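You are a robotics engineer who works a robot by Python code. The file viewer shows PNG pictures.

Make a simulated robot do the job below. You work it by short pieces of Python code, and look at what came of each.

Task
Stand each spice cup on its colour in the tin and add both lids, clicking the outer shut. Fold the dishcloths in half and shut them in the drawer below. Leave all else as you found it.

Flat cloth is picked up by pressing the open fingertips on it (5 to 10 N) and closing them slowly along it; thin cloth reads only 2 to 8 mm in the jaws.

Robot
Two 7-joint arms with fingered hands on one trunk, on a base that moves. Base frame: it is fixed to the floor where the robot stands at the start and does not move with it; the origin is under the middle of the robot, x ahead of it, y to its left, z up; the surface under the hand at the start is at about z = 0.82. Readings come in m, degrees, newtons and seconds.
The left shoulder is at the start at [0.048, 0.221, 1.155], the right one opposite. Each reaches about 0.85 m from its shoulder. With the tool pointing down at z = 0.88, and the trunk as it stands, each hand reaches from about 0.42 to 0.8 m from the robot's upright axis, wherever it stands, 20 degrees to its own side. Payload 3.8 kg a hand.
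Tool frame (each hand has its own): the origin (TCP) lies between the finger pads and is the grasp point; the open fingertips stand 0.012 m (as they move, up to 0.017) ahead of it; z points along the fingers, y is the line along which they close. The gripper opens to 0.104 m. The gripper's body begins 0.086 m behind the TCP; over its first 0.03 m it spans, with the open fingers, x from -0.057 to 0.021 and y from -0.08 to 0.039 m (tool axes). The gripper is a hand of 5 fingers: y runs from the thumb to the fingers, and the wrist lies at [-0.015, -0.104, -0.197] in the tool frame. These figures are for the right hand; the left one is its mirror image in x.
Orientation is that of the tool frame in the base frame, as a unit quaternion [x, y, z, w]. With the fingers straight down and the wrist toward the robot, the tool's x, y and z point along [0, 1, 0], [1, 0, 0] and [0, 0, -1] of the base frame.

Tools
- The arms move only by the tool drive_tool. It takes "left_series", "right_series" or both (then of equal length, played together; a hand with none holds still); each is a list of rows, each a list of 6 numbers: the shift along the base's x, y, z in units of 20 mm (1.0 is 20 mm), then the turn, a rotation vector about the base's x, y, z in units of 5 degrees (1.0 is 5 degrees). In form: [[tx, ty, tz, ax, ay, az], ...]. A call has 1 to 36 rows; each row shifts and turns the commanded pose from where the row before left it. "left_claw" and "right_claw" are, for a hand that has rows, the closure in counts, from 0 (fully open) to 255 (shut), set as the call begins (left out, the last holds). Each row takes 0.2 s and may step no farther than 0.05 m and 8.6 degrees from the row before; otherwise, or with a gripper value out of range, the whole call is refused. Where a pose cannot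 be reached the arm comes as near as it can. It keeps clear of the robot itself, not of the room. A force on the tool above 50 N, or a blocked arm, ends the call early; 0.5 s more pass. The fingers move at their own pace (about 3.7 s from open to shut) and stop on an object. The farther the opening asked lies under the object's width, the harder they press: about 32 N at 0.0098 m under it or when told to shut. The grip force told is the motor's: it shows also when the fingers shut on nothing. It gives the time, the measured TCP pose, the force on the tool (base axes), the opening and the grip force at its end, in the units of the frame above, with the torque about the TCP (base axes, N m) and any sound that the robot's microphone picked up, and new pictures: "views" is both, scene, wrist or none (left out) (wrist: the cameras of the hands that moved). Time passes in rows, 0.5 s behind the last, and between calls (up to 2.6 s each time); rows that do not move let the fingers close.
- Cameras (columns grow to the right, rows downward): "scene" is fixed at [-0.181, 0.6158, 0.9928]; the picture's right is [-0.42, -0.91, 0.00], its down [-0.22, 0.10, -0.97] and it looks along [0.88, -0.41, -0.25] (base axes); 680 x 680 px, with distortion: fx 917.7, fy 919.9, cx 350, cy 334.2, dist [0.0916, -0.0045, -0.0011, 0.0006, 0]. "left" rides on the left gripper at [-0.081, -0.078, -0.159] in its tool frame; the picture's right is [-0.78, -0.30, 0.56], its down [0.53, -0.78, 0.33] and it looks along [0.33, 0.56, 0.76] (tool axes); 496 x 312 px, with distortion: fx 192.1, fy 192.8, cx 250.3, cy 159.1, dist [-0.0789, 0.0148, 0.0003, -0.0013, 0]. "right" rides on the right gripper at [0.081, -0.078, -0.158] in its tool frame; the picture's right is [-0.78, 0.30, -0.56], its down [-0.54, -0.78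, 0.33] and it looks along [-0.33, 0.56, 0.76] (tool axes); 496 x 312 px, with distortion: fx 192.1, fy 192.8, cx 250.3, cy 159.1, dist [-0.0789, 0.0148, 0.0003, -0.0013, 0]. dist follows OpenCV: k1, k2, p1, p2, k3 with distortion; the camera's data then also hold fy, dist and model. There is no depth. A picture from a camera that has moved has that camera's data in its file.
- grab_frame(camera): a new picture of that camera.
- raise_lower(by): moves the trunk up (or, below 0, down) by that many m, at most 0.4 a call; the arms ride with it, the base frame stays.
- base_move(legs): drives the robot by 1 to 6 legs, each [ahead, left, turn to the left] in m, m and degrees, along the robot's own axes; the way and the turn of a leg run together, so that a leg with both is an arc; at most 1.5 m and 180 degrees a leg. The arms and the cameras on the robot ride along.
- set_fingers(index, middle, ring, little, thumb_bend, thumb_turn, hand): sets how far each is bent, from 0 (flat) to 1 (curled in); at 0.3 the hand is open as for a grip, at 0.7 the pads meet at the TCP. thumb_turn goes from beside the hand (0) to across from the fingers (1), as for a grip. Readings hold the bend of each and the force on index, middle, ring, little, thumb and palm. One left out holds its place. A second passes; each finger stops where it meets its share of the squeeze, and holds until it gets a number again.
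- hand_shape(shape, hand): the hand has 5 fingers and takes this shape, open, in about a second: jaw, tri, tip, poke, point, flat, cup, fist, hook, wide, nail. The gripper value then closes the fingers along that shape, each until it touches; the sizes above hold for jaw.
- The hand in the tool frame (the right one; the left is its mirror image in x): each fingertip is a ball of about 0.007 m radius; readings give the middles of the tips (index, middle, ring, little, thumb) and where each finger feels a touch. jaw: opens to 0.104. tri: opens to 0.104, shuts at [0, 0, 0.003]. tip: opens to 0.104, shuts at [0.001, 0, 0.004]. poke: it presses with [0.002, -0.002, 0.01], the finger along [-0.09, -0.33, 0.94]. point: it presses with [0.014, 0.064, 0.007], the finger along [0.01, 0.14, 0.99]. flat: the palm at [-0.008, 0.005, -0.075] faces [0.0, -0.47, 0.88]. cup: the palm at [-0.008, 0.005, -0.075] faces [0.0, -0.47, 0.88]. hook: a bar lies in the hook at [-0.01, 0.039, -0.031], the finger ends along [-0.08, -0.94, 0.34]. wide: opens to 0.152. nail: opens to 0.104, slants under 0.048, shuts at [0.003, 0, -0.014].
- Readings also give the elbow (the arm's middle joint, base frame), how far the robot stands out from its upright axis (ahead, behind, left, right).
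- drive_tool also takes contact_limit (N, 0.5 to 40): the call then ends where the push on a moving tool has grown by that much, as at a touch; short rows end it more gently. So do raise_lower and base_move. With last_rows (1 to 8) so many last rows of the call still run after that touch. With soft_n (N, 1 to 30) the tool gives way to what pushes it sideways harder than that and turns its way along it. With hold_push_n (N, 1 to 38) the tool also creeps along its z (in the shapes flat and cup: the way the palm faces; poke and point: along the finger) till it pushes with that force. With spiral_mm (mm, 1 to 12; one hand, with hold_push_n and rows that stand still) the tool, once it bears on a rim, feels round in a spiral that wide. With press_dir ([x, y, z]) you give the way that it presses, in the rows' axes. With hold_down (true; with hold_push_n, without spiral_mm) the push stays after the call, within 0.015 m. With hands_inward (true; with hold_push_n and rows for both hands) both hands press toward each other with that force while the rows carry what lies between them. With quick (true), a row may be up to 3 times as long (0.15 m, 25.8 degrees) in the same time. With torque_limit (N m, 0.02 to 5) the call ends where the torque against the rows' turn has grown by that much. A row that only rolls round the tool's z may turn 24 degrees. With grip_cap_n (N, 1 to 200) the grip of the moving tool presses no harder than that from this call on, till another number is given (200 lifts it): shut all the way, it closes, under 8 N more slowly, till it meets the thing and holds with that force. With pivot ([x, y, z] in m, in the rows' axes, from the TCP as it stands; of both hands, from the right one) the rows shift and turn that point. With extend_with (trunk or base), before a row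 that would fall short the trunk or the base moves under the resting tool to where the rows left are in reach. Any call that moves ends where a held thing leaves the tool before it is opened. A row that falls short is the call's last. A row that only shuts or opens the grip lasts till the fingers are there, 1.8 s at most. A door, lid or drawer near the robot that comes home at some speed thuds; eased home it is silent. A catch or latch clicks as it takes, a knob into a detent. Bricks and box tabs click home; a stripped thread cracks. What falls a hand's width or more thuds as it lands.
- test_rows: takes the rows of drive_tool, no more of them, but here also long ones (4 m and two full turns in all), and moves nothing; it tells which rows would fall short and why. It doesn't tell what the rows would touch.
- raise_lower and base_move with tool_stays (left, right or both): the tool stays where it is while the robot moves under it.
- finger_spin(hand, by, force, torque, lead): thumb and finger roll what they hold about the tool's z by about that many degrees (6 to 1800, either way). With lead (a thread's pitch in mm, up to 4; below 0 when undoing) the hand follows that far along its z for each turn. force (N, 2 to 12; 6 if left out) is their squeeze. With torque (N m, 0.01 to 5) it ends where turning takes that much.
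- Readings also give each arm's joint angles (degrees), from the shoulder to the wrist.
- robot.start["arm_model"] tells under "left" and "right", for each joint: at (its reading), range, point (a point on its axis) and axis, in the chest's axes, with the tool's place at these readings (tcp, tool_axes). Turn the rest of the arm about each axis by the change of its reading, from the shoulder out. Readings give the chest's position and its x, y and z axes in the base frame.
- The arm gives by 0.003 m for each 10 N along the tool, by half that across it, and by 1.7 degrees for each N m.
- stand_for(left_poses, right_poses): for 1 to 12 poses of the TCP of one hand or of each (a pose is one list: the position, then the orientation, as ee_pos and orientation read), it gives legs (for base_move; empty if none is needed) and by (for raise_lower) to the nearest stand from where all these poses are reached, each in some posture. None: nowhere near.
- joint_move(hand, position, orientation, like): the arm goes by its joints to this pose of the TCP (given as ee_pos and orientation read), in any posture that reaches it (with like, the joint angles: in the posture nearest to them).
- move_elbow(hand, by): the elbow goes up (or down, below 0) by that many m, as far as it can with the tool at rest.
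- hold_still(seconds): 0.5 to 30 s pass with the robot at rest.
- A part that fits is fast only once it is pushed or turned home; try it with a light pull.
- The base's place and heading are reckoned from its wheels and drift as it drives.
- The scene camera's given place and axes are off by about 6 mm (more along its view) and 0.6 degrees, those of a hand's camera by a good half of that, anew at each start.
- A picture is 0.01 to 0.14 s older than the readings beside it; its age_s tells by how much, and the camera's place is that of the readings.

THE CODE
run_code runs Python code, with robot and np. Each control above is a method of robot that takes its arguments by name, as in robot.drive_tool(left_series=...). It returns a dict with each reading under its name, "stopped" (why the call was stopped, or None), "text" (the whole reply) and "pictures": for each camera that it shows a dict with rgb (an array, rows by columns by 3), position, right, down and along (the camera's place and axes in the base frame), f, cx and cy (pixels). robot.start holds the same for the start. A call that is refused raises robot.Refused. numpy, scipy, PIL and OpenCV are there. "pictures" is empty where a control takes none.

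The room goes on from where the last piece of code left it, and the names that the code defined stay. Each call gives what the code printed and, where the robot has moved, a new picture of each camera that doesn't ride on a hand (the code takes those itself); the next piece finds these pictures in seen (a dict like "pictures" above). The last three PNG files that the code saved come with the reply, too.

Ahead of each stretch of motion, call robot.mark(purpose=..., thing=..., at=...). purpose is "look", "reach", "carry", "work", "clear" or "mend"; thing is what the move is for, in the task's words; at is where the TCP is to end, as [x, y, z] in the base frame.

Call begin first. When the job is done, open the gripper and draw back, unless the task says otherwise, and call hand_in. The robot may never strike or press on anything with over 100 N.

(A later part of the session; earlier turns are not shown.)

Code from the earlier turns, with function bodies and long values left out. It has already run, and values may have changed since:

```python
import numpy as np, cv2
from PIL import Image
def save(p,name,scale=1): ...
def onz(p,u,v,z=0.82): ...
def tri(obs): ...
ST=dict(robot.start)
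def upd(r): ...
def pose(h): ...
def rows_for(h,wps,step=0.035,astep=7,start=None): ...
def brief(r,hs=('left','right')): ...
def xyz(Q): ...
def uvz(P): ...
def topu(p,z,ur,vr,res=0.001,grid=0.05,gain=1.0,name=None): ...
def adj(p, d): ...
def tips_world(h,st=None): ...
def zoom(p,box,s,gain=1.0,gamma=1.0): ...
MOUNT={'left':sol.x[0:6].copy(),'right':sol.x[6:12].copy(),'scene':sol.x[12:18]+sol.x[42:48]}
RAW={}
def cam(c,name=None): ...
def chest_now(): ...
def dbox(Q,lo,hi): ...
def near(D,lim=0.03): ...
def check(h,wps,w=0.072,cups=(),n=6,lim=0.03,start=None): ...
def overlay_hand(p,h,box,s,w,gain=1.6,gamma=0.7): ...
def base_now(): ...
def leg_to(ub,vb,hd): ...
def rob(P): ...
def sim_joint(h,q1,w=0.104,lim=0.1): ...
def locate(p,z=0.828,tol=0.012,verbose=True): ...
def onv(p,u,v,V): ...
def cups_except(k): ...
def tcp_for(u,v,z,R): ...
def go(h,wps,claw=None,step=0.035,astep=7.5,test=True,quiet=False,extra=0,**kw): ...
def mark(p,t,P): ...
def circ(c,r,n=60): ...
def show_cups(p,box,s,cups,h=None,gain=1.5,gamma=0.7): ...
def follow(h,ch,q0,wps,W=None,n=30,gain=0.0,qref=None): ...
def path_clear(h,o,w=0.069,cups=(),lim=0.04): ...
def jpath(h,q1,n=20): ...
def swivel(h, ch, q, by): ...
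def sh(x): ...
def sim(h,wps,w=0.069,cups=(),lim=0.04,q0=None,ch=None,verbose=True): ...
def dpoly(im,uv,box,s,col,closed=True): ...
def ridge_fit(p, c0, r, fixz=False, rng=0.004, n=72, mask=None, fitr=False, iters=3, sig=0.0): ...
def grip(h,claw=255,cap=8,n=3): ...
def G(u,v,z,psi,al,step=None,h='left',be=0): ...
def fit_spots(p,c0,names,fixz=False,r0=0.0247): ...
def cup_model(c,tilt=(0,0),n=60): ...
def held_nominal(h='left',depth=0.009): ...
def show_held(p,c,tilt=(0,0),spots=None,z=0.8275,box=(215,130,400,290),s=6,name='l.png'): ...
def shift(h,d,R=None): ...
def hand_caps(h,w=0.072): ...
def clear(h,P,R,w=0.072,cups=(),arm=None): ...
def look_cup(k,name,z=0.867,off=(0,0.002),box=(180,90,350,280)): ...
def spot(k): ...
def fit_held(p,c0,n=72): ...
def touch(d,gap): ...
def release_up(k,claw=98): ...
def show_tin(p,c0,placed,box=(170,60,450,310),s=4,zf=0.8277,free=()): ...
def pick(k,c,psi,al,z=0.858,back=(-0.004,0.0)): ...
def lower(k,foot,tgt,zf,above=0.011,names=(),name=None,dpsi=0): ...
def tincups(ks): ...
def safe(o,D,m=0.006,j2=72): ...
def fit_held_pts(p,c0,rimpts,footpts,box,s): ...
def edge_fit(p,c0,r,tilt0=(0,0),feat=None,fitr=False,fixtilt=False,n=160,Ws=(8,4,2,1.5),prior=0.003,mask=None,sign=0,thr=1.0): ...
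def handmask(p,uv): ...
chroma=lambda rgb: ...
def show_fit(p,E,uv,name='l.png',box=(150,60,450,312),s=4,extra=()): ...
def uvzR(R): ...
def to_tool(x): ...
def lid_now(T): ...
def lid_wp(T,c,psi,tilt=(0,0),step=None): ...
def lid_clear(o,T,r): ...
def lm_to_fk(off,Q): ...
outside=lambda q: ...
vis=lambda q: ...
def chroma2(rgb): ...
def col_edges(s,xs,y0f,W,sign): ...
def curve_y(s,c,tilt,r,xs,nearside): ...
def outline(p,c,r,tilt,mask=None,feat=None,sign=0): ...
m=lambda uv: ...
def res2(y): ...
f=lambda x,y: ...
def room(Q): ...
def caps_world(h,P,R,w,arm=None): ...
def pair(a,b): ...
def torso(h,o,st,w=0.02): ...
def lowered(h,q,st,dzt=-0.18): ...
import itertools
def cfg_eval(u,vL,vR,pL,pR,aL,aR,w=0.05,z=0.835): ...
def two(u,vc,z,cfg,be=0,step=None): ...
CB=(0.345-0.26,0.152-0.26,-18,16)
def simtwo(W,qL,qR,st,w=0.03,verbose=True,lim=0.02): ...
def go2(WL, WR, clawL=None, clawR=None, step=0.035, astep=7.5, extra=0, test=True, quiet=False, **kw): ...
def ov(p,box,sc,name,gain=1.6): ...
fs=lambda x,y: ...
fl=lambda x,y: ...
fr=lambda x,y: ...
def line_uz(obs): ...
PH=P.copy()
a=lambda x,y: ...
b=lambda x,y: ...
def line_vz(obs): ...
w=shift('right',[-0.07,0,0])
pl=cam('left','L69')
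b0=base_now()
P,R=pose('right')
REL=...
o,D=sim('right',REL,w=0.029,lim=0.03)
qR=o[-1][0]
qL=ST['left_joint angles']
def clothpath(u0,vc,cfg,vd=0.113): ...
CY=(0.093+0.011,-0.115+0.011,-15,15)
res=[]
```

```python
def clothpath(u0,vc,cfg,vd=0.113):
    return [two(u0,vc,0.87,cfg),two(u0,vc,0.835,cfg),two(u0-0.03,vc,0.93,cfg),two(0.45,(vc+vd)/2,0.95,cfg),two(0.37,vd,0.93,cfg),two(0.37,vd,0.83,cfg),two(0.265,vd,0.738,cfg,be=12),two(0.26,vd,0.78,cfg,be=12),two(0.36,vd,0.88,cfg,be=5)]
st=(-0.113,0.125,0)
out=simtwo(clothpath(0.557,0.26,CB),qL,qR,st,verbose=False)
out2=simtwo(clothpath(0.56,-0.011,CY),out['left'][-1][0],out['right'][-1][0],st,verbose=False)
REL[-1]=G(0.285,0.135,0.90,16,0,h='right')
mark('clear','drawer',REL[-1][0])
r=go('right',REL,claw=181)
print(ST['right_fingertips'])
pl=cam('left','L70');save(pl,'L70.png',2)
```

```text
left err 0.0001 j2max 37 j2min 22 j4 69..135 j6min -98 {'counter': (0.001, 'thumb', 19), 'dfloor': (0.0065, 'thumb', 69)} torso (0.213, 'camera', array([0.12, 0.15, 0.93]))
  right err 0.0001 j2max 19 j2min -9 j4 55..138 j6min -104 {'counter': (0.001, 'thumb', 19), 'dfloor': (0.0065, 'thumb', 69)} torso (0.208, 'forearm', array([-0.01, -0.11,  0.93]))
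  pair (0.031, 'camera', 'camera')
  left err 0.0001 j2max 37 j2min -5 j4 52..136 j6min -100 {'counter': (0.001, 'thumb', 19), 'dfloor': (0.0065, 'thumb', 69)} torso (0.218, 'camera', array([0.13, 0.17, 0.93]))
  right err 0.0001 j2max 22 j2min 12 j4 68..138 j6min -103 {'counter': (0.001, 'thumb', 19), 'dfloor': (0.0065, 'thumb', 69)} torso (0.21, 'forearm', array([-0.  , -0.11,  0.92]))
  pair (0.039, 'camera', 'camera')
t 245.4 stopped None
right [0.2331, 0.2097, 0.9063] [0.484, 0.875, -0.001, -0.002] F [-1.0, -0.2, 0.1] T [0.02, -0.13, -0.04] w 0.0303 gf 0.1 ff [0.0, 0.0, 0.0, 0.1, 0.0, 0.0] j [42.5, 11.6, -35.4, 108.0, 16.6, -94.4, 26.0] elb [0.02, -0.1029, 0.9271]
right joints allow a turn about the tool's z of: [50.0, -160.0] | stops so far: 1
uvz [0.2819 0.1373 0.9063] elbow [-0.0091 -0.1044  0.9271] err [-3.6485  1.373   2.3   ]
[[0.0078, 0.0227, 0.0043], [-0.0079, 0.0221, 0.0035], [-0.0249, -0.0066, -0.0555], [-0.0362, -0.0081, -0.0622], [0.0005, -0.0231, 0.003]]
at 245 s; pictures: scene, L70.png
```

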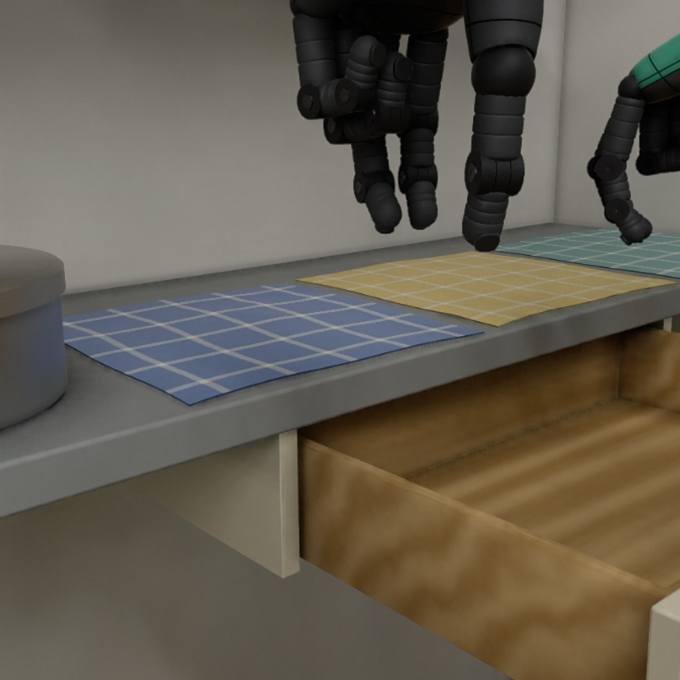

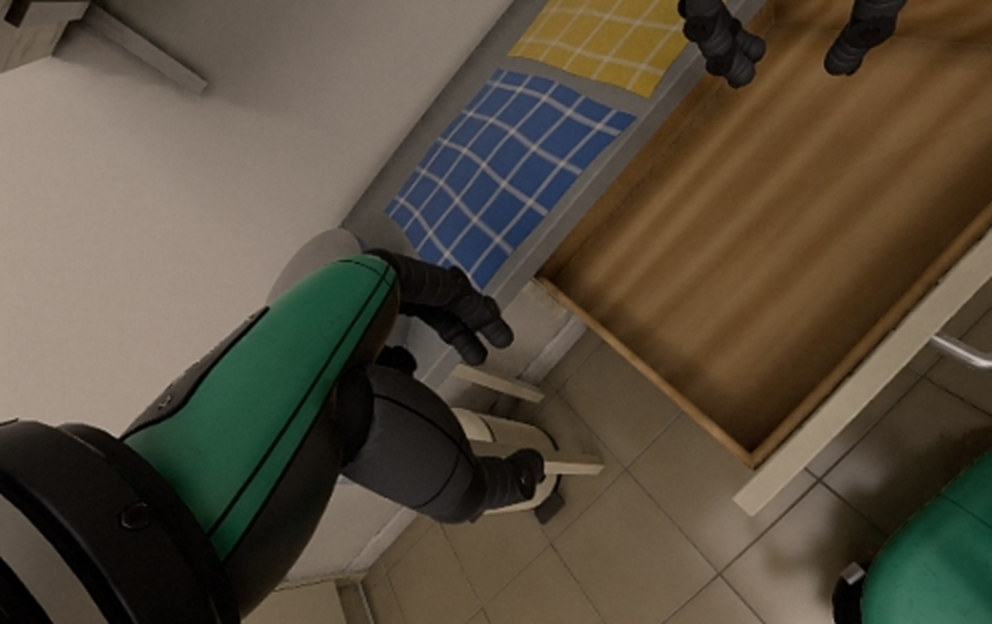

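```python
W=two(0.553,0.26,0.862,CB)
mark('reach','blue dishcloth',W[0][0])
r=upd(robot.base_move(legs=[leg_to(*st)]));print(r['stopped'],base_now(),uvz(pose('left')[0]),uvz(pose('right')[0]))
W0=two(0.50,0.255,0.89,CB)
out=simtwo([W0,W],ST['left_joint angles'],ST['right_joint angles'],None,w=0.05)
go2([W0[0],W[0]],[W0[1],W[1]],test='only')
pl=cam('left','L71');print(locate(pl));save(pl,'L71.png',2)
```

```text
None (np.float64(-0.11532768923200704), np.float64(0.1300255901598051), 0.0) [0.3924 0.3367 0.9428] [0.4129 0.1036 0.9054]
  wp 0 [ 45.  29. -20.  92.  38. -81.   3.] elb [0.12 0.48 0.96] err 0.0001
  wp 1 [ 52.  24. -23.  75.  37. -73.  -3.] elb [0.15 0.45 0.98] err 0.0001
   {}
  left err 0.0001 j2max 36 j2min 24 j4 75..118 j6min -92 {} torso (0.342, 'elbow', array([0.15, 0.45, 0.98]))
  wp 0 [ 54.   2. -37.  81.  16. -83.  23.] elb [ 0.17 -0.09  0.97] err 0.0001
  wp 1 [ 61.  -3. -37.  61.  16. -71.  19.] elb [ 0.18 -0.06  1.  ] err 0.0001
   {}
  right err 0.0001 j2max 11 j2min -3 j4 61..106 j6min -93 {} torso (0.279, 'elbow', array([ 0.16, -0.09,  0.96]))
  pair (0.031, 'camera', 'camera')
test ok 6
34 centre [0.5588 0.1661 0.8281] offset [-0.0013  0.0021  0.0013 -0.3414] rms px 0.09399202430338742
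(array([-0.0013,  0.0021,  0.0013, -0.3414]), array([0.5588, 0.1661, 0.8281]))
at 247 s; pictures: scene, L71.png
```

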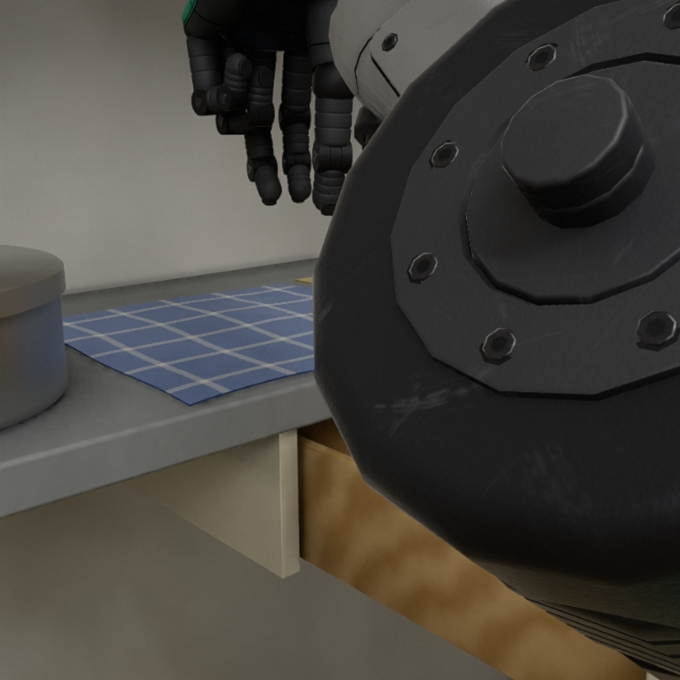

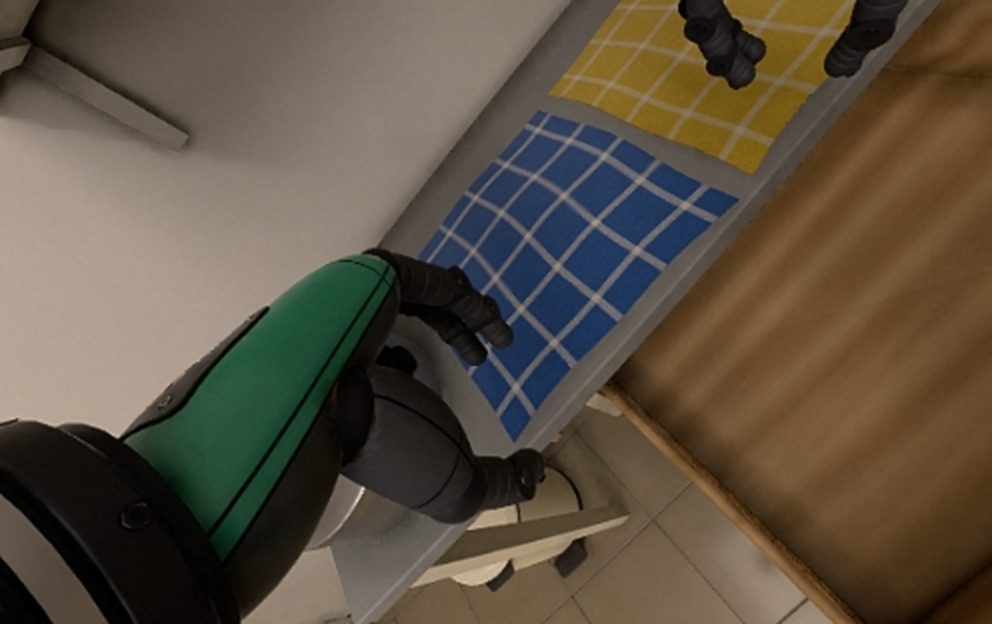

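```python
CB=(0.349-0.26,0.157-0.26,-19,16)
W0=two(0.50,0.255,0.89,CB);W=two(0.553,0.26,0.855,CB)
print(cfg_eval(0.553,0.349,0.157,-19,16,0,0))
mark('reach','blue dishcloth',W[0][0])
r=go2([W0[0],W[0]],[W0[1],W[1]],clawR=132,step=0.028)
pl=cam('left','L72');pr=cam('right','R72');save(pl,'L72.png',2);save(pr,'R72.png',2)
print(locate(pl));print(locate(pr))
print(uvz(tips_world('left'))[[0,1,4]],uvz(tips_world('right'))[[0,1,4]])
Image.fromarray(np.hstack([topu(pl,0.828,(0.40,0.72),(0.10,0.43),res=0.0005,grid=0.05,gain=1.6),topu(pr,0.822,(0.40,0.72),(0.10,0.43),res=0.0005,grid=0.05,gain=1.6)])).save('a.png')
```

```text
{'pair': (0.032, 'camera', 'camera'), 'Ltin': (0.018, 'little')}
t 249.5 stopped None
left [0.4351, 0.4874, 0.8592] [0.725, 0.688, 0.0, -0.001] F [-0.1, -0.4, 0.0] T [0.05, -0.03, 0.04] w 0.051 gf 0.1 ff [0.1, 0.0, 0.0, 0.0, 0.1, 0.1] j [51.7, 23.8, -22.7, 73.6, 37.7, -71.9, -5.3] elb [0.014, 0.478, 0.975]
right [0.4876, 0.3036, 0.8595] [0.483, 0.875, -0.002, -0.001] F [-0.5, -0.4, -0.2] T [0.05, -0.08, -0.01] w 0.0493 gf 0.1 ff [0.0, 0.1, 0.1, 0.0, 0.0, 0.1] j [64.4, 0.4, -45.6, 59.3, 23.7, -68.7, 23.7] elb [0.205, -0.019, 1.0088]
left joints allow a turn about the tool's z of: [50.0, -110.0] | right joints allow a turn about the tool's z of: [60.0, -50.0] | stops so far: 1
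left uvz [0.5526 0.3486 0.8592] elbow [0.1452 0.4556 0.975 ] err [-0.4094 -0.4109  0.2   ]
right uvz [0.5524 0.1574 0.8595] elbow [ 0.1918 -0.0748  1.0088] err [-0.6053  0.4383  0.5   ]
26 centre [0.5613 0.2302 0.8281] offset [-0.0022  0.0026  0.0002 -0.3687] rms px 0.1881238608902922
(array([-0.0022,  0.0026,  0.0002, -0.3687]), array([0.5613, 0.2302, 0.8281]))
29 centre [0.5565 0.1787 0.8281] offset [-0.0042 -0.0024 -0.0027 -0.2119] rms px 0.22382795553847368
(array([-0.0042, -0.0024, -0.0027, -0.2119]), array([0.5565, 0.1787, 0.8281]))
[[0.5798 0.3299 0.8548]
 [0.5857 0.347  0.855 ]
 [0.5205 0.3602 0.8567]] [[0.5805 0.175  0.856 ]
 [0.5853 0.1587 0.8557]
 [0.5204 0.1485 0.8562]]
at 249 s; pictures: scene, L72.png, R72.png, a.png
```

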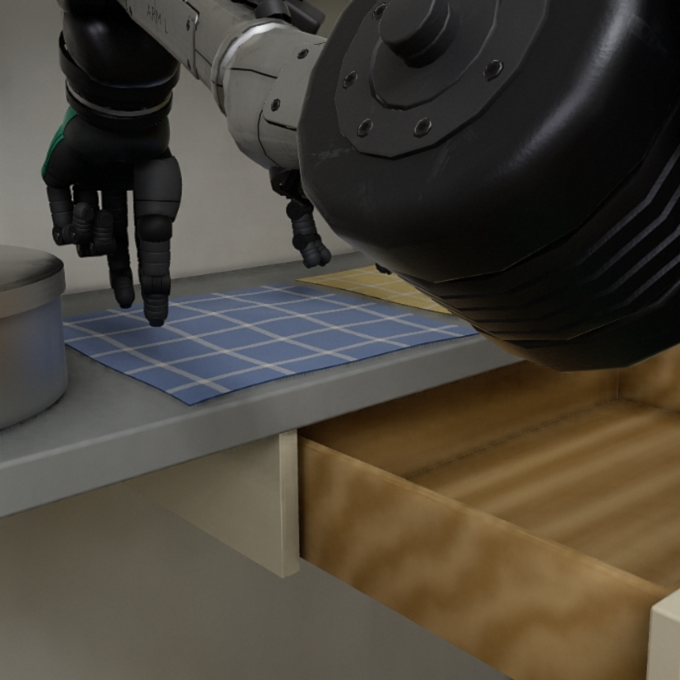

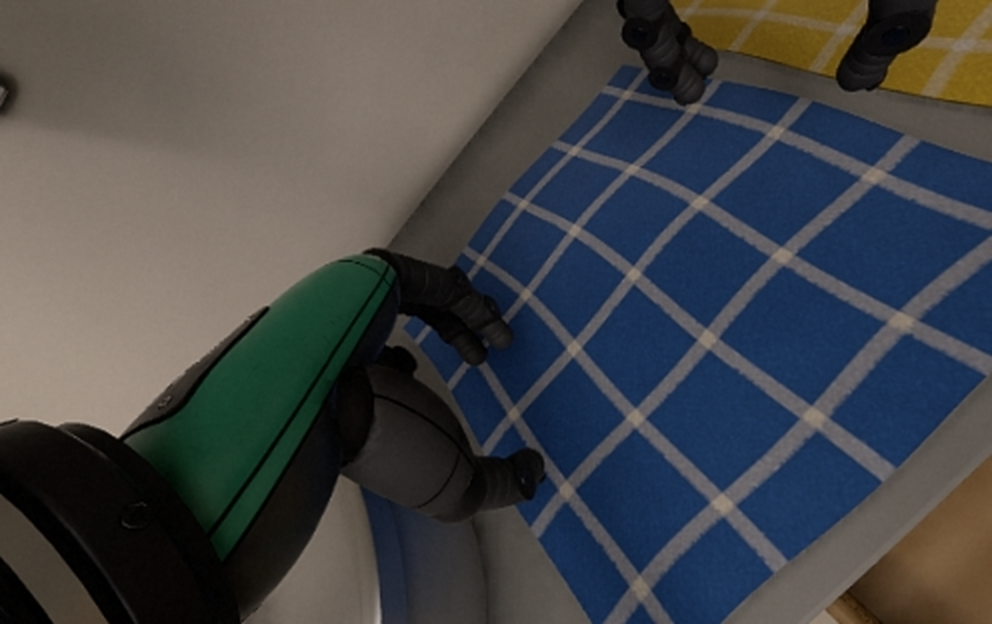

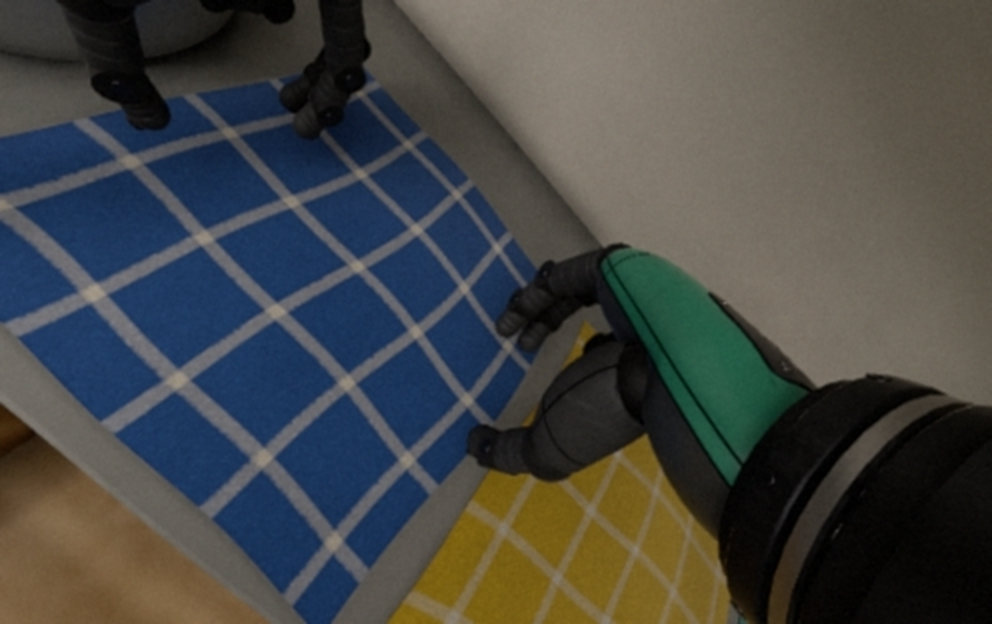

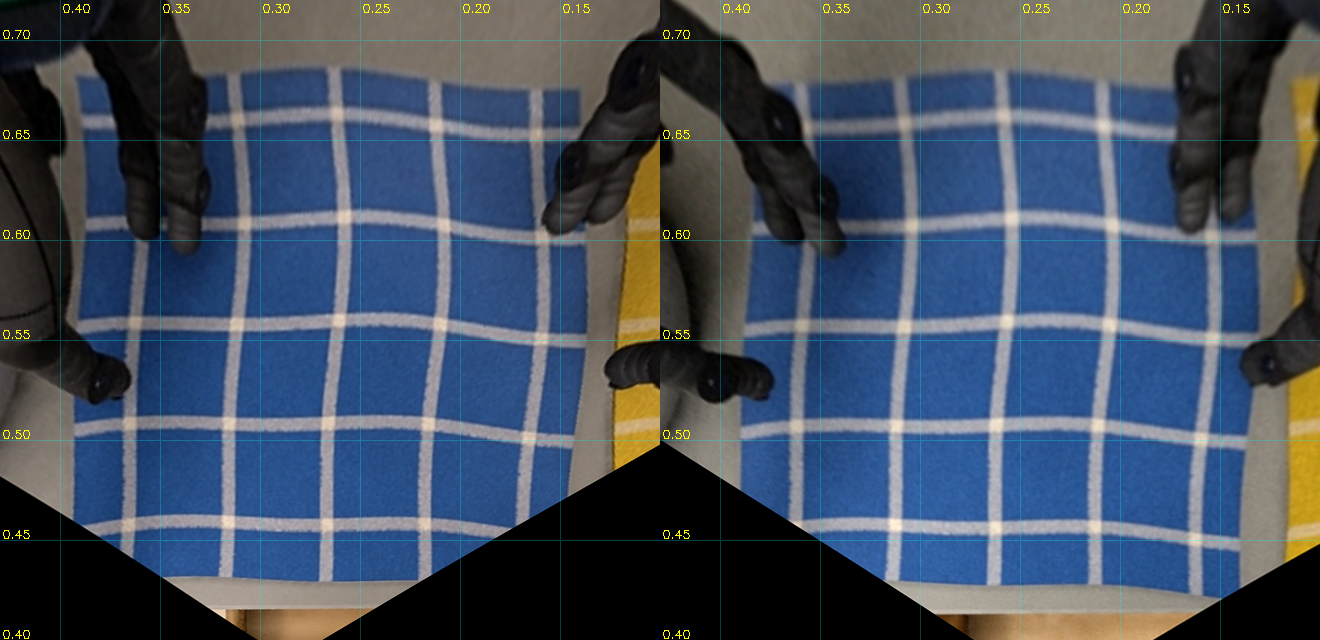

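```python
WL=G(0.5545,0.349,0.843,-19,0);WR=G(0.5495,0.158,0.841,16,0,h='right')
mark('reach','blue dishcloth',WL[0]-np.array([0,0,0.007]))
r=go2([WL],[WR],step=0.007,extra=5,hold_push_n=6)
print(uvz(tips_world('left'))[[0,1,4]],uvz(tips_world('right'))[[0,1,4]])
pl=cam('left','L73');pr=cam('right','R73')
Image.fromarray(np.hstack([zoom(pl,(190,110,340,280),4,2.0,0.8),zoom(pr,(160,110,310,280),4,2.0,0.8)])).save('a.png')
```

```text
t 251.6 stopped None
left [0.4366, 0.4886, 0.8353] [0.725, 0.689, 0.002, 0.004] F [-0.2, 1.0, 6.8] T [0.05, -0.08, 0.06] w 0.0508 gf 0.0 ff [0.0, 0.0, 0.1, 0.0, 0.0, 0.1] j [50.2, 23.2, -22.7, 70.9, 37.6, -67.9, -6.6] elb [0.0112, 0.474, 0.969]
right [0.4835, 0.3025, 0.8287] [0.487, 0.873, 0.002, -0.001] F [-0.2, -0.6, 6.2] T [-0.06, 0.12, 0.02] w 0.0495 gf 0.1 ff [0.0, 0.0, 0.0, 0.0, 0.0, 0.0] j [61.6, 0.3, -46.3, 58.1, 21.9, -64.9, 24.7] elb [0.198, -0.0211, 0.9958]
left joints allow a turn about the tool's z of: [50.0, -100.0] | right joints allow a turn about the tool's z of: [50.0, -50.0] | stops so far: 1
left uvz [0.5544 0.3493 0.8353] elbow [0.1414 0.4526 0.969 ] err [ -0.1367   0.3292 -11.7   ]
right uvz [0.5482 0.1575 0.8287] elbow [ 0.1845 -0.0749  0.9958] err [ -1.3497  -0.489  -16.3   ]
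[[0.5824 0.3315 0.8317]
 [0.5875 0.3478 0.8313]
 [0.5223 0.3608 0.8324]] [[0.5764 0.1748 0.8254]
 [0.5811 0.1585 0.8251]
 [0.5161 0.1488 0.8252]]
at 252 s; pictures: scene, a.png
```

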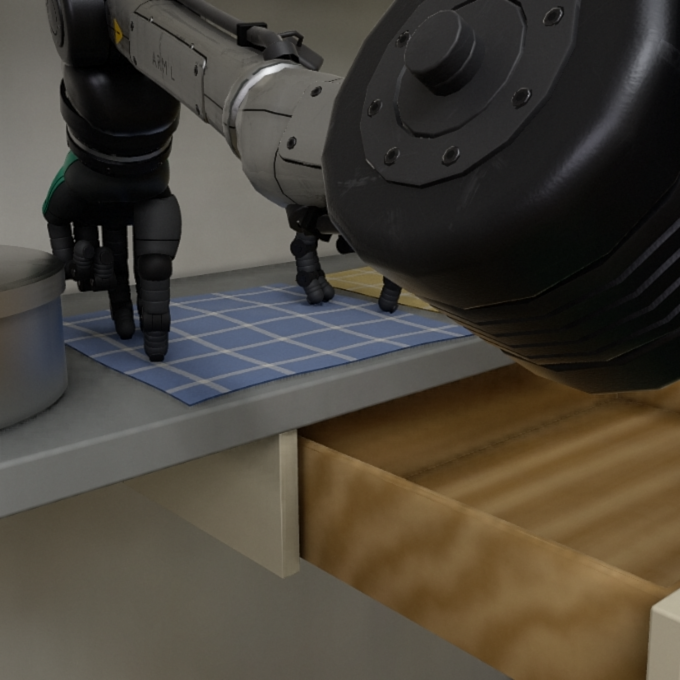

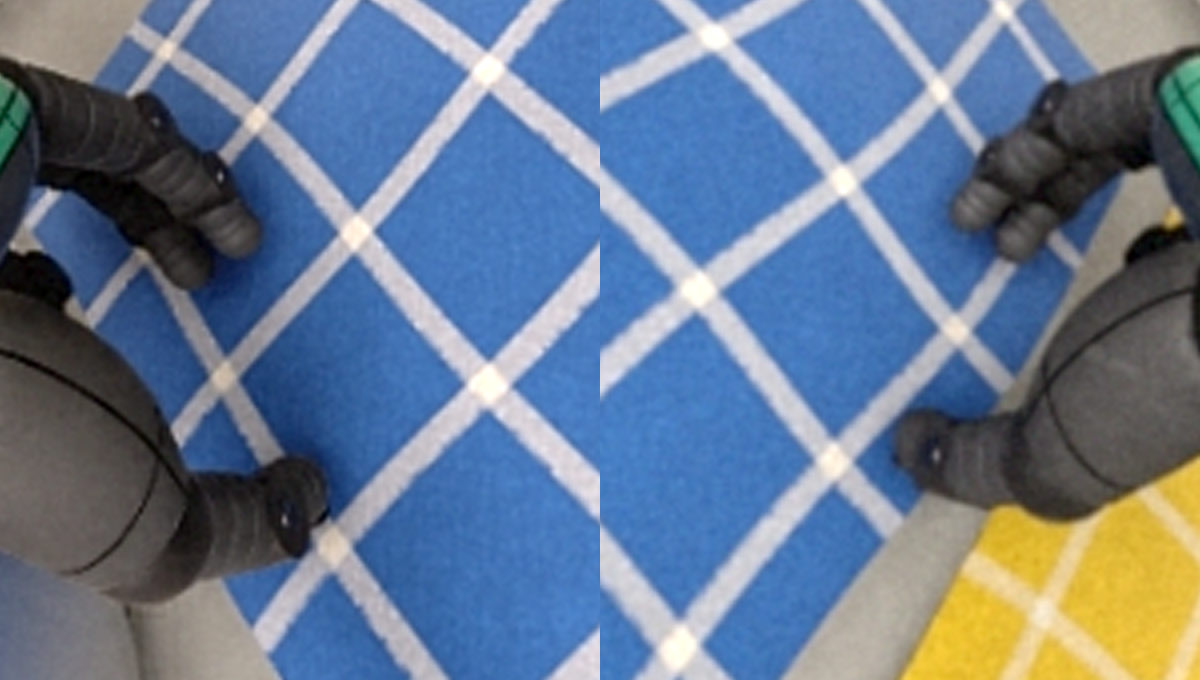

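```python
mark('work','blue dishcloth',pose('left')[0])
Z=[[0.]*6]*8
r=upd(robot.drive_tool(left_series=Z,right_series=Z,left_claw=255,right_claw=255,hold_push_n=6,grip_cap_n=25));brief(r)
print(uvz(tips_world('left'))[[0,1,4]],uvz(tips_world('right'))[[0,1,4]]);print(ST['left_fingertips'],ST['right_fingertips'])
pl=cam('left','L74');pr=cam('right','R74');s=cam('scene','S74')
Image.fromarray(np.hstack([zoom(pl,(190,10,490,310),2,2.0,0.8),zoom(pr,(0,10,300,310),2,2.0,0.8)])).save('a.png')
Image.fromarray(zoom(s,(50,230,490,420),3,1.8,0.8)).save('b.png')
```

```text
t 254.6 stopped stopped in row 1 (left hand): the held thing left the tool; the commanded pose is now the measured one
left [0.4367, 0.4884, 0.8351] [0.725, 0.689, 0.0, 0.004] F [0.4, 0.0, 4.1] T [0.0, -0.04, -0.01] w 0.0061 gf 0.1 ff [0.0, 0.1, 0.1, 0.0, 0.0, 0.1] j [50.3, 23.2, -22.7, 71.0, 37.7, -68.3, -6.6] elb [0.0112, 0.474, 0.969]
right [0.4841, 0.3037, 0.8289] [0.487, 0.873, 0.002, -0.001] F [-0.7, -0.2, 0.2] T [0.06, -0.08, 0.01] w 0.0 gf 25.4 ff [0.0, 0.0, 0.1, 0.0, 0.0, 0.1] j [61.7, 0.3, -46.3, 58.2, 21.8, -65.0, 24.7] elb [0.198, -0.0211, 0.9958]
left joints allow a turn about the tool's z of: [50.0, -100.0] | right joints allow a turn about the tool's z of: [50.0, -50.0] | stops so far: 1 | stopped in row 1 (left hand): the held thing left the tool; the commanded pose is now the measured one
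[[0.5607 0.3386 0.8311]
 [0.5725 0.3522 0.832 ]
 [0.5494 0.3514 0.8324]] [[0.5437 0.1652 0.8268]
 [0.5419 0.1459 0.8304]
 [0.5418 0.1553 0.8284]]
[[-0.0079, 0.0093, 0.0041], [0.0088, 0.0161, 0.0031], [0.0248, -0.0069, -0.0555], [0.0363, -0.0078, -0.062], [0.0006, -0.0055, 0.0027]] [[0.0079, -0.0033, 0.0021], [-0.0102, -0.0103, -0.0016], [-0.0243, -0.0062, -0.06], [-0.0361, -0.008, -0.0655], [-0.0011, -0.0078, 0.0005]]
at 255 s; pictures: scene, a.png, b.png
```

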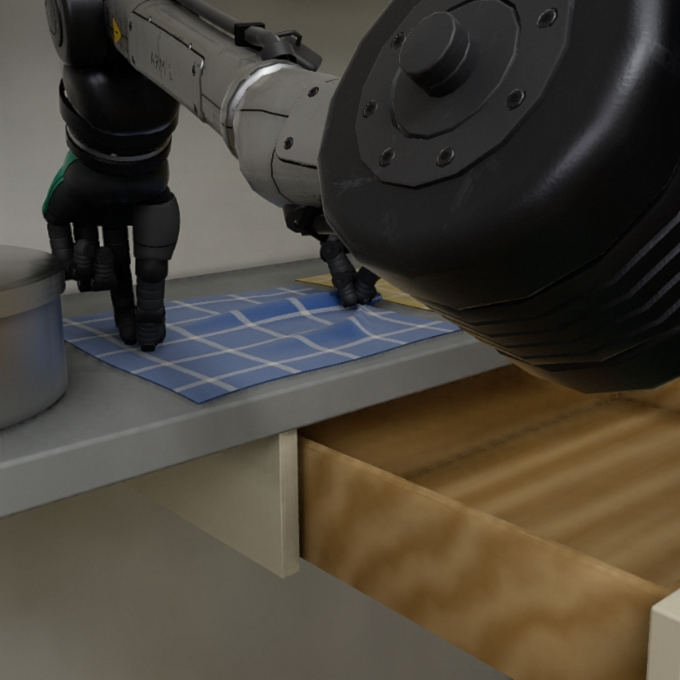

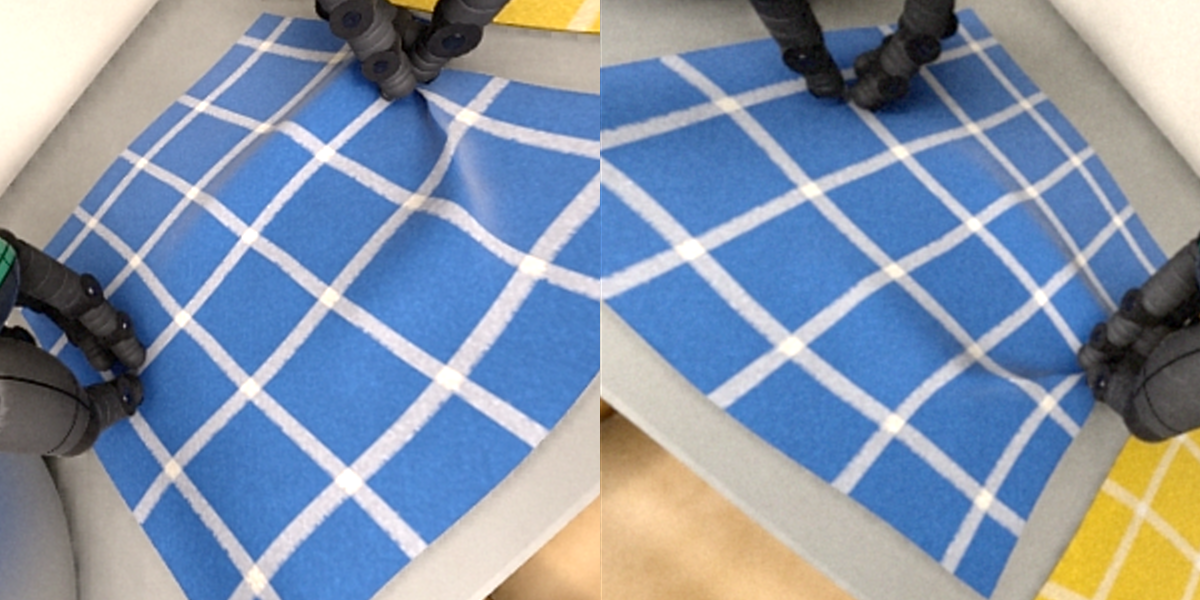

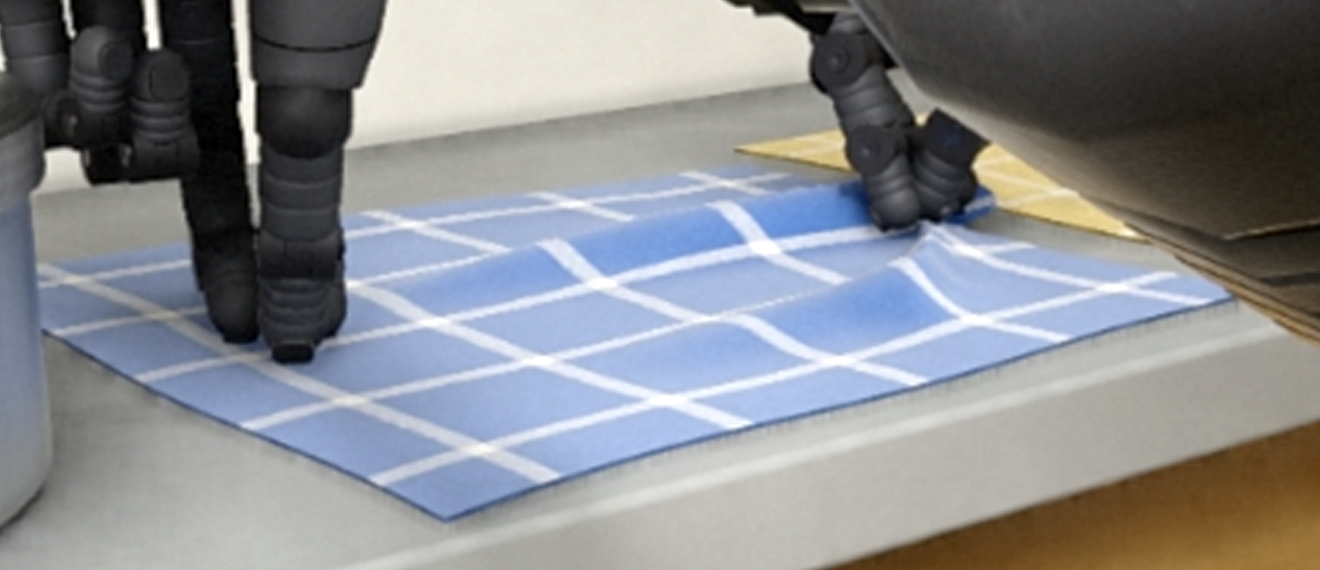

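```python
Image.fromarray(np.hstack([topu(pl,0.828,(0.40,0.72),(0.10,0.43),res=0.0005,grid=0.05,gain=1.8),topu(pr,0.821,(0.40,0.72),(0.10,0.43),res=0.0005,grid=0.05,gain=1.8)])).save('a.png')
Image.fromarray(np.hstack([zoom(pl,(330,0,450,90),5,2.4,0.8),zoom(pr,(200,150,320,240),5,2.4,0.8)])).save('b.png')
Image.fromarray(np.hstack([zoom(s,(90,280,210,370),5,2.2,0.7),zoom(s,(290,250,410,340),5,2.2,0.7)])).save('c.png')
print(r['text'])
```

```text
time: 254.6
left_ee_pos: [0.4367, 0.4884, 0.8351]
left_orientation: [0.725, 0.689, 0.0, 0.004]
left_wrist_force: [0.4, 0.0, 4.1]
left_ft_torque: [0.0, -0.04, -0.01]
left_grip_width: 0.0061
left_finger_force: 0.1
left_shape: tri
left_bend: [0.69, 0.63, 0.95, 0.96, 0.71, 1.0]
left_finger forces: [0.0, 0.1, 0.1, 0.0, 0.0, 0.1]
left_fingertips: [[-0.0079, 0.0093, 0.0041], [0.0088, 0.0161, 0.0031], [0.0248, -0.0069, -0.0555], [0.0363, -0.0078, -0.062], [0.0006, -0.0055, 0.0027]]
left_joint angles: [50.3, 23.2, -22.7, 71.0, 37.7, -68.3, -6.6]
left_elbow: [0.0112, 0.474, 0.969]
right_ee_pos: [0.4841, 0.3037, 0.8289]
right_orientation: [0.487, 0.873, 0.002, -0.001]
right_wrist_force: [-0.7, -0.2, 0.2]
right_ft_torque: [0.06, -0.08, 0.01]
right_grip_width: 0.0
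right_finger_force: 25.4
right_shape: tri
right_bend: [0.72, 0.75, 0.98, 0.99, 0.64, 1.0]
right_finger forces: [0.0, 0.0, 0.1, 0.0, 0.0, 0.1]
right_fingertips: [[0.0079, -0.0033, 0.0021], [-0.0102, -0.0103, -0.0016], [-0.0243, -0.0062, -0.06], [-0.0361, -0.008, -0.0655], [-0.0011, -0.0078, 0.0005]]
right_joint angles: [61.7, 0.3, -46.3, 58.2, 21.8, -65.0, 24.7]
right_elbow: [0.198, -0.0211, 0.9958]
left joints allow a turn about the tool's z of: [50.0, -100.0]
right joints allow a turn about the tool's z of: [50.0, -50.0]
trunk travel left (down, up): [-0.23, 0.227]
robot x, y, heading: [-0.1467, 0.0932, 16.0]
stands out: [0.72, 0.35, 0.4, 0.35]
chest position: [-0.1342, 0.0939, 1.1571]
chest axes: [[0.9526, 0.2726, -0.1353], [-0.2751, 0.9614, -0.0001], [0.1301, 0.0373, 0.9908]]
stops so far: 1
stopped in row 1 (left hand): the held thing left the tool; the commanded pose is now the measured one
at 255 s; pictures: a.png, b.png, c.png
```

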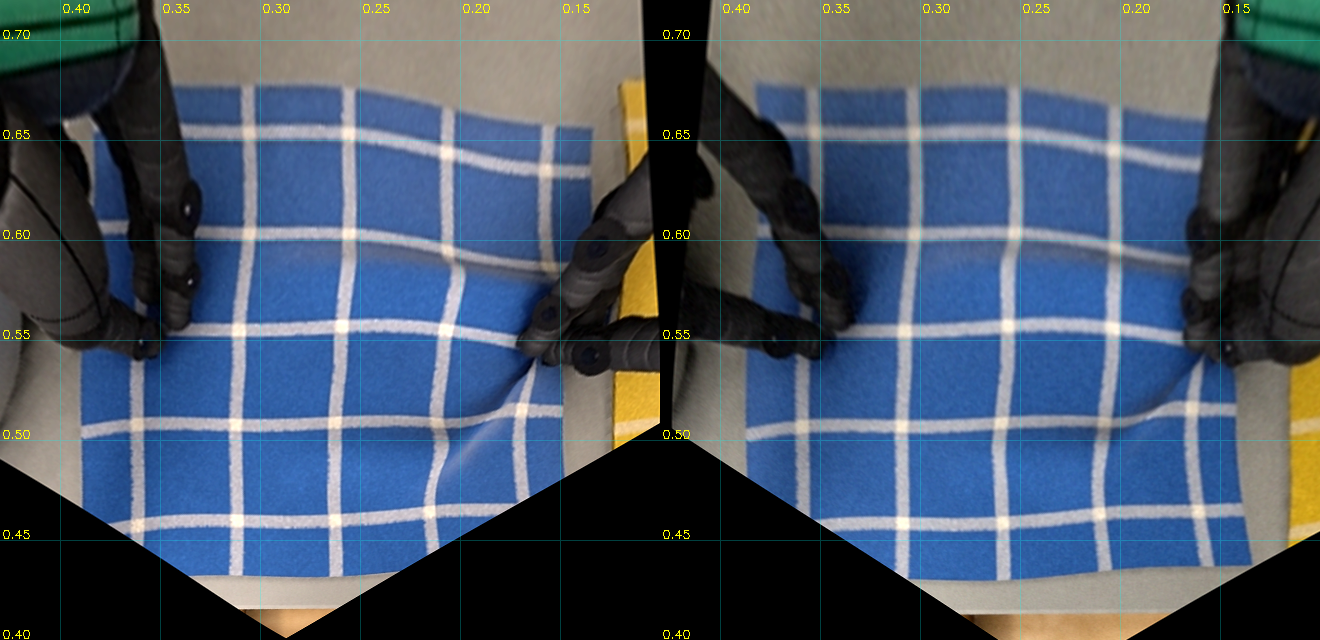

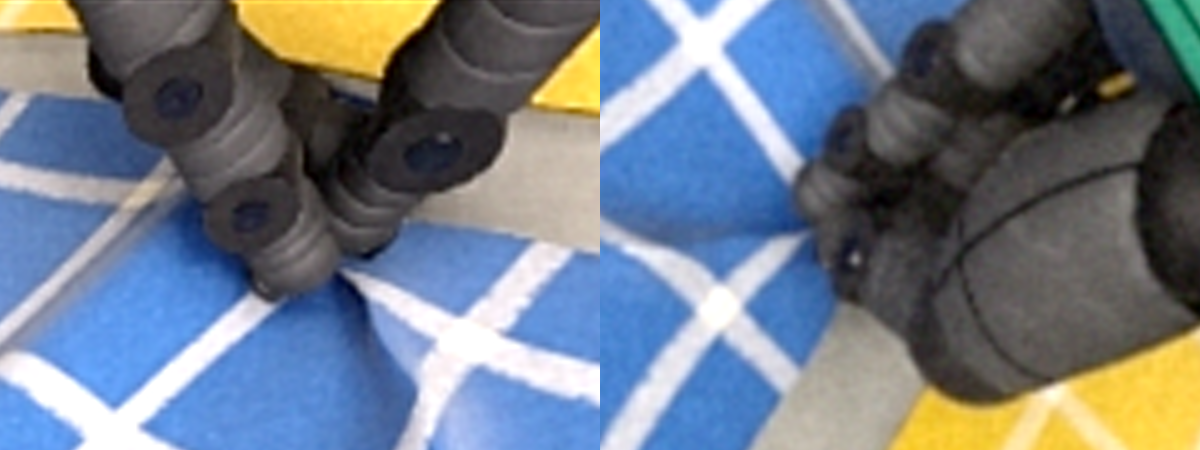

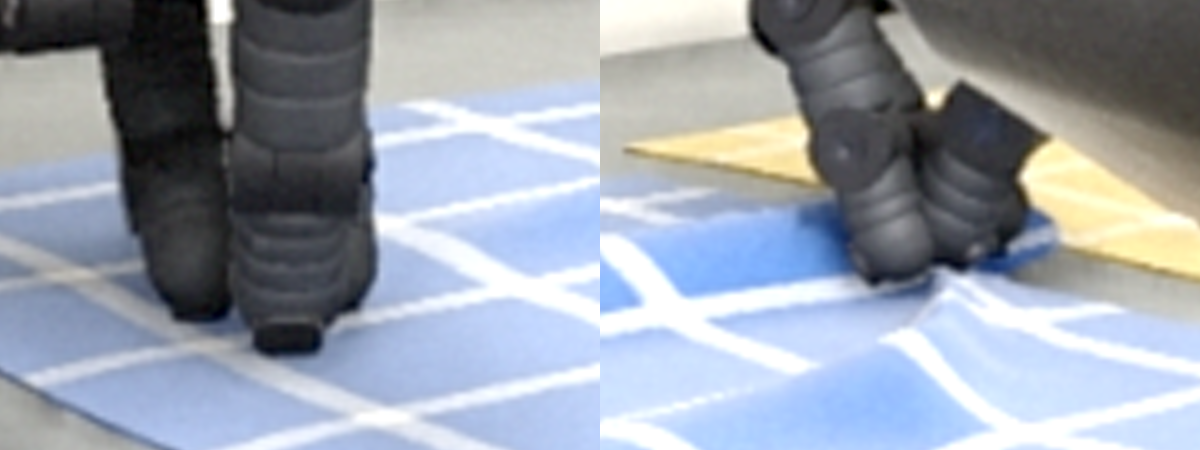

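```python
mark('mend','blue dishcloth',pose('left')[0]+np.array([0,0,0.012]))
WL=[shift('left',[0,0,0.008]),shift('left',[0.0,0.001,0.014])];WR=[shift('right',[0.002,0,0.008]),shift('right',[0.006,0.002,0.032])]
print(cfg_eval(0.5545,0.35,0.158,-19,16,0,0,w=0.085))
r=go2(WL,WR,clawL=48,step=0.004,extra=3)
print(ST['left_fingertips'],ST['right_fingertips'])
pl=cam('left','L75');pr=cam('right','R75');s=cam('scene','S75')
Image.fromarray(np.hstack([zoom(pl,(190,10,490,310),2,2.0,0.8),zoom(pr,(0,10,300,310),2,2.0,0.8)])).save('a.png')
Image.fromarray(zoom(s,(50,200,490,420),3,1.8,0.8)).save('b.png')
```

```text
{'pair': (0.032, 'camera', 'camera'), 'Ltin': (0.018, 'little')}
t 257.7 stopped None
left [0.4373, 0.4893, 0.848] [0.725, 0.689, -0.001, 0.002] F [0.1, -0.1, -0.1] T [0.02, -0.01, 0.01] w 0.0844 gf 0.1 ff [0.1, 0.1, 0.0, 0.0, 0.1, 0.1] j [51.4, 23.4, -22.6, 71.7, 37.9, -70.0, -6.2] elb [0.014, 0.4761, 0.973]
right [0.4904, 0.3071, 0.8608] [0.487, 0.873, 0.002, -0.001] F [-0.6, -0.3, -0.5] T [0.05, -0.11, -0.02] w 0.0 gf 7.5 ff [0.0, 0.1, 0.0, 0.0, 0.0, 0.0] j [64.7, -0.5, -45.0, 58.1, 22.8, -68.0, 23.9] elb [0.204, -0.0152, 1.01]
left joints allow a turn about the tool's z of: [50.0, -110.0] | right joints allow a turn about the tool's z of: [50.0, -50.0] | stops so far: 1
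left uvz [0.5552 0.3498 0.848 ] elbow [0.1447 0.4538 0.973 ] err [ 0.8248 -0.3002 -1.1   ]
right uvz [0.5561 0.16   0.8608] elbow [ 0.1919 -0.0708  1.01  ] err [ 0.9931 -0.4682 -0.1   ]
[[-0.0094, 0.0491, 0.0038], [0.0091, 0.0489, 0.004], [0.0248, -0.0069, -0.0555], [0.0363, -0.0078, -0.062], [0.0002, -0.0506, 0.0024]] [[0.0058, 0.0032, 0.0043], [-0.0094, 0.0007, 0.0032], [-0.0244, -0.0075, -0.0573], [-0.0362, -0.008, -0.0638], [-0.0011, -0.0028, 0.001]]
at 258 s; pictures: scene, a.png, b.png
```

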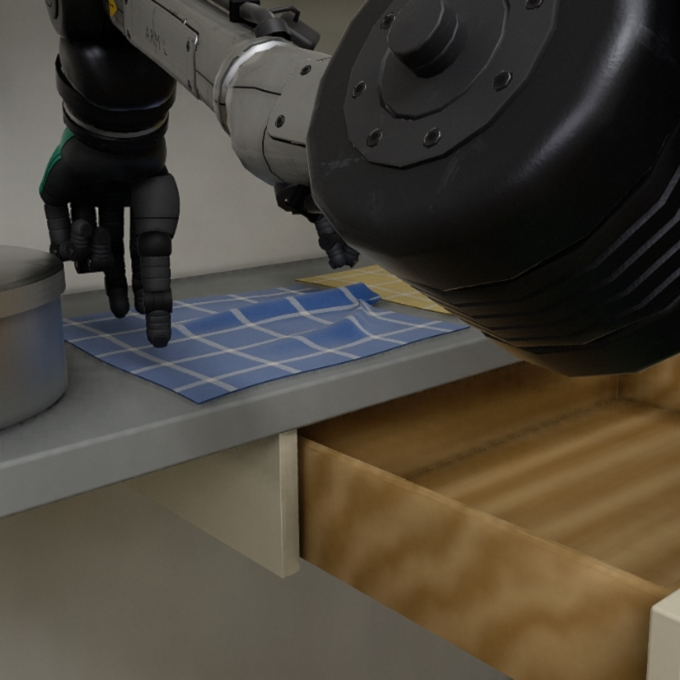

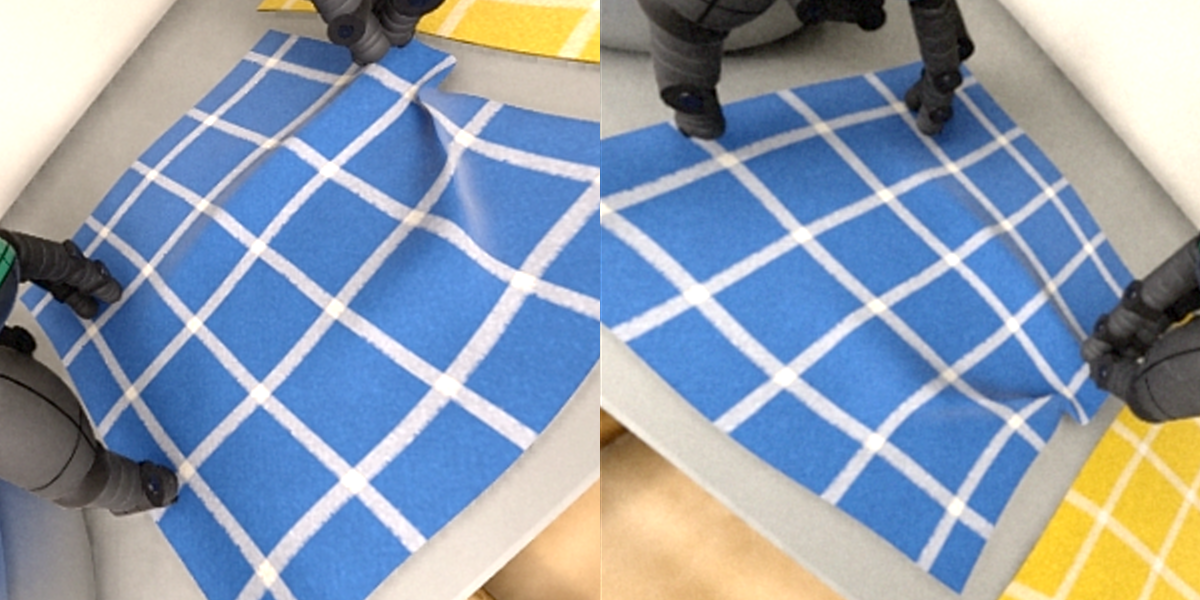

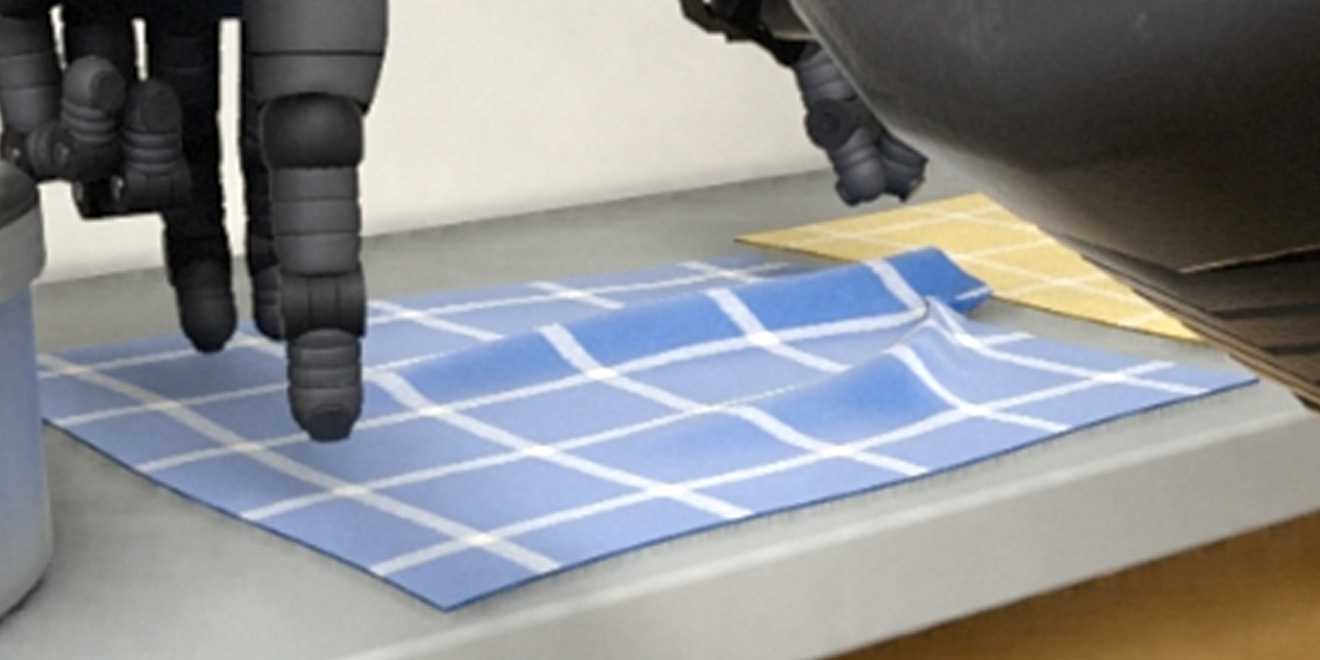

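```python
fa=lambda x,y:(190+x/2,10+y/2);fb=lambda x,y:((x-600)/2,10+y/2);fc=lambda x,y:(50+x/3,200+y/3)
for nm,a,b,c in(('1,4',(458,138),(1016,421),(968,342)),('2,4',(420,88),(1066,391),(925,303)),('2,3',(329,171),(1014,324),(760,338)),('1,3',(413,216),(950,378),(848,365)),('0,4',None,(956,508),(1110,379))):
    obs=[(pr,*fb(*b)),(s,*fc(*c))]+([(pl,*fa(*a))] if a else [])
    X,e=tri(obs);print(nm,uvz(X),np.round(e,4))
X,e=tri([(pl,*fa(372,66)),(s,*fc(878,262))]);print('ridge top',uvz(X),e)
print('3,4',uvz(onz(pl,*fa(352,76),0.829)),'4,4',uvz(onz(pl,*fa(270,62),0.828)))
S72=adj(RAW['S74'][1],MOUNT['scene'])
Image.fromarray(np.hstack([zoom(s,(95,270,195,360),6,3.0,0.6),zoom(pr,(25,20,185,110),6,3.0,0.6)[:540,:600]])).save('c.png')
Image.fromarray(zoom(pr,(25,15,200,95),7,3.0,0.6)).save('b.png')
```

```text
1,4 [0.5156 0.1692 0.829 ] [0.0035 0.0014 0.0028]
2,4 [0.5443 0.1572 0.8341] [0.0016 0.0019 0.0006]
2,3 [0.5546 0.2067 0.829 ] [0.0036 0.0024 0.0021]
1,3 [0.5088 0.2118 0.8308] [0.0054 0.0044 0.0013]
0,4 [0.4657 0.1649 0.8285] [0.0023 0.0023]
ridge top [0.5661 0.1584 0.8426] [0.00046720265709070103, 0.0004672026570909682]
3,4 [0.5809 0.1556 0.829 ] 4,4 [0.6357 0.1581 0.828 ]
at 258 s; pictures: c.png, b.png
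```

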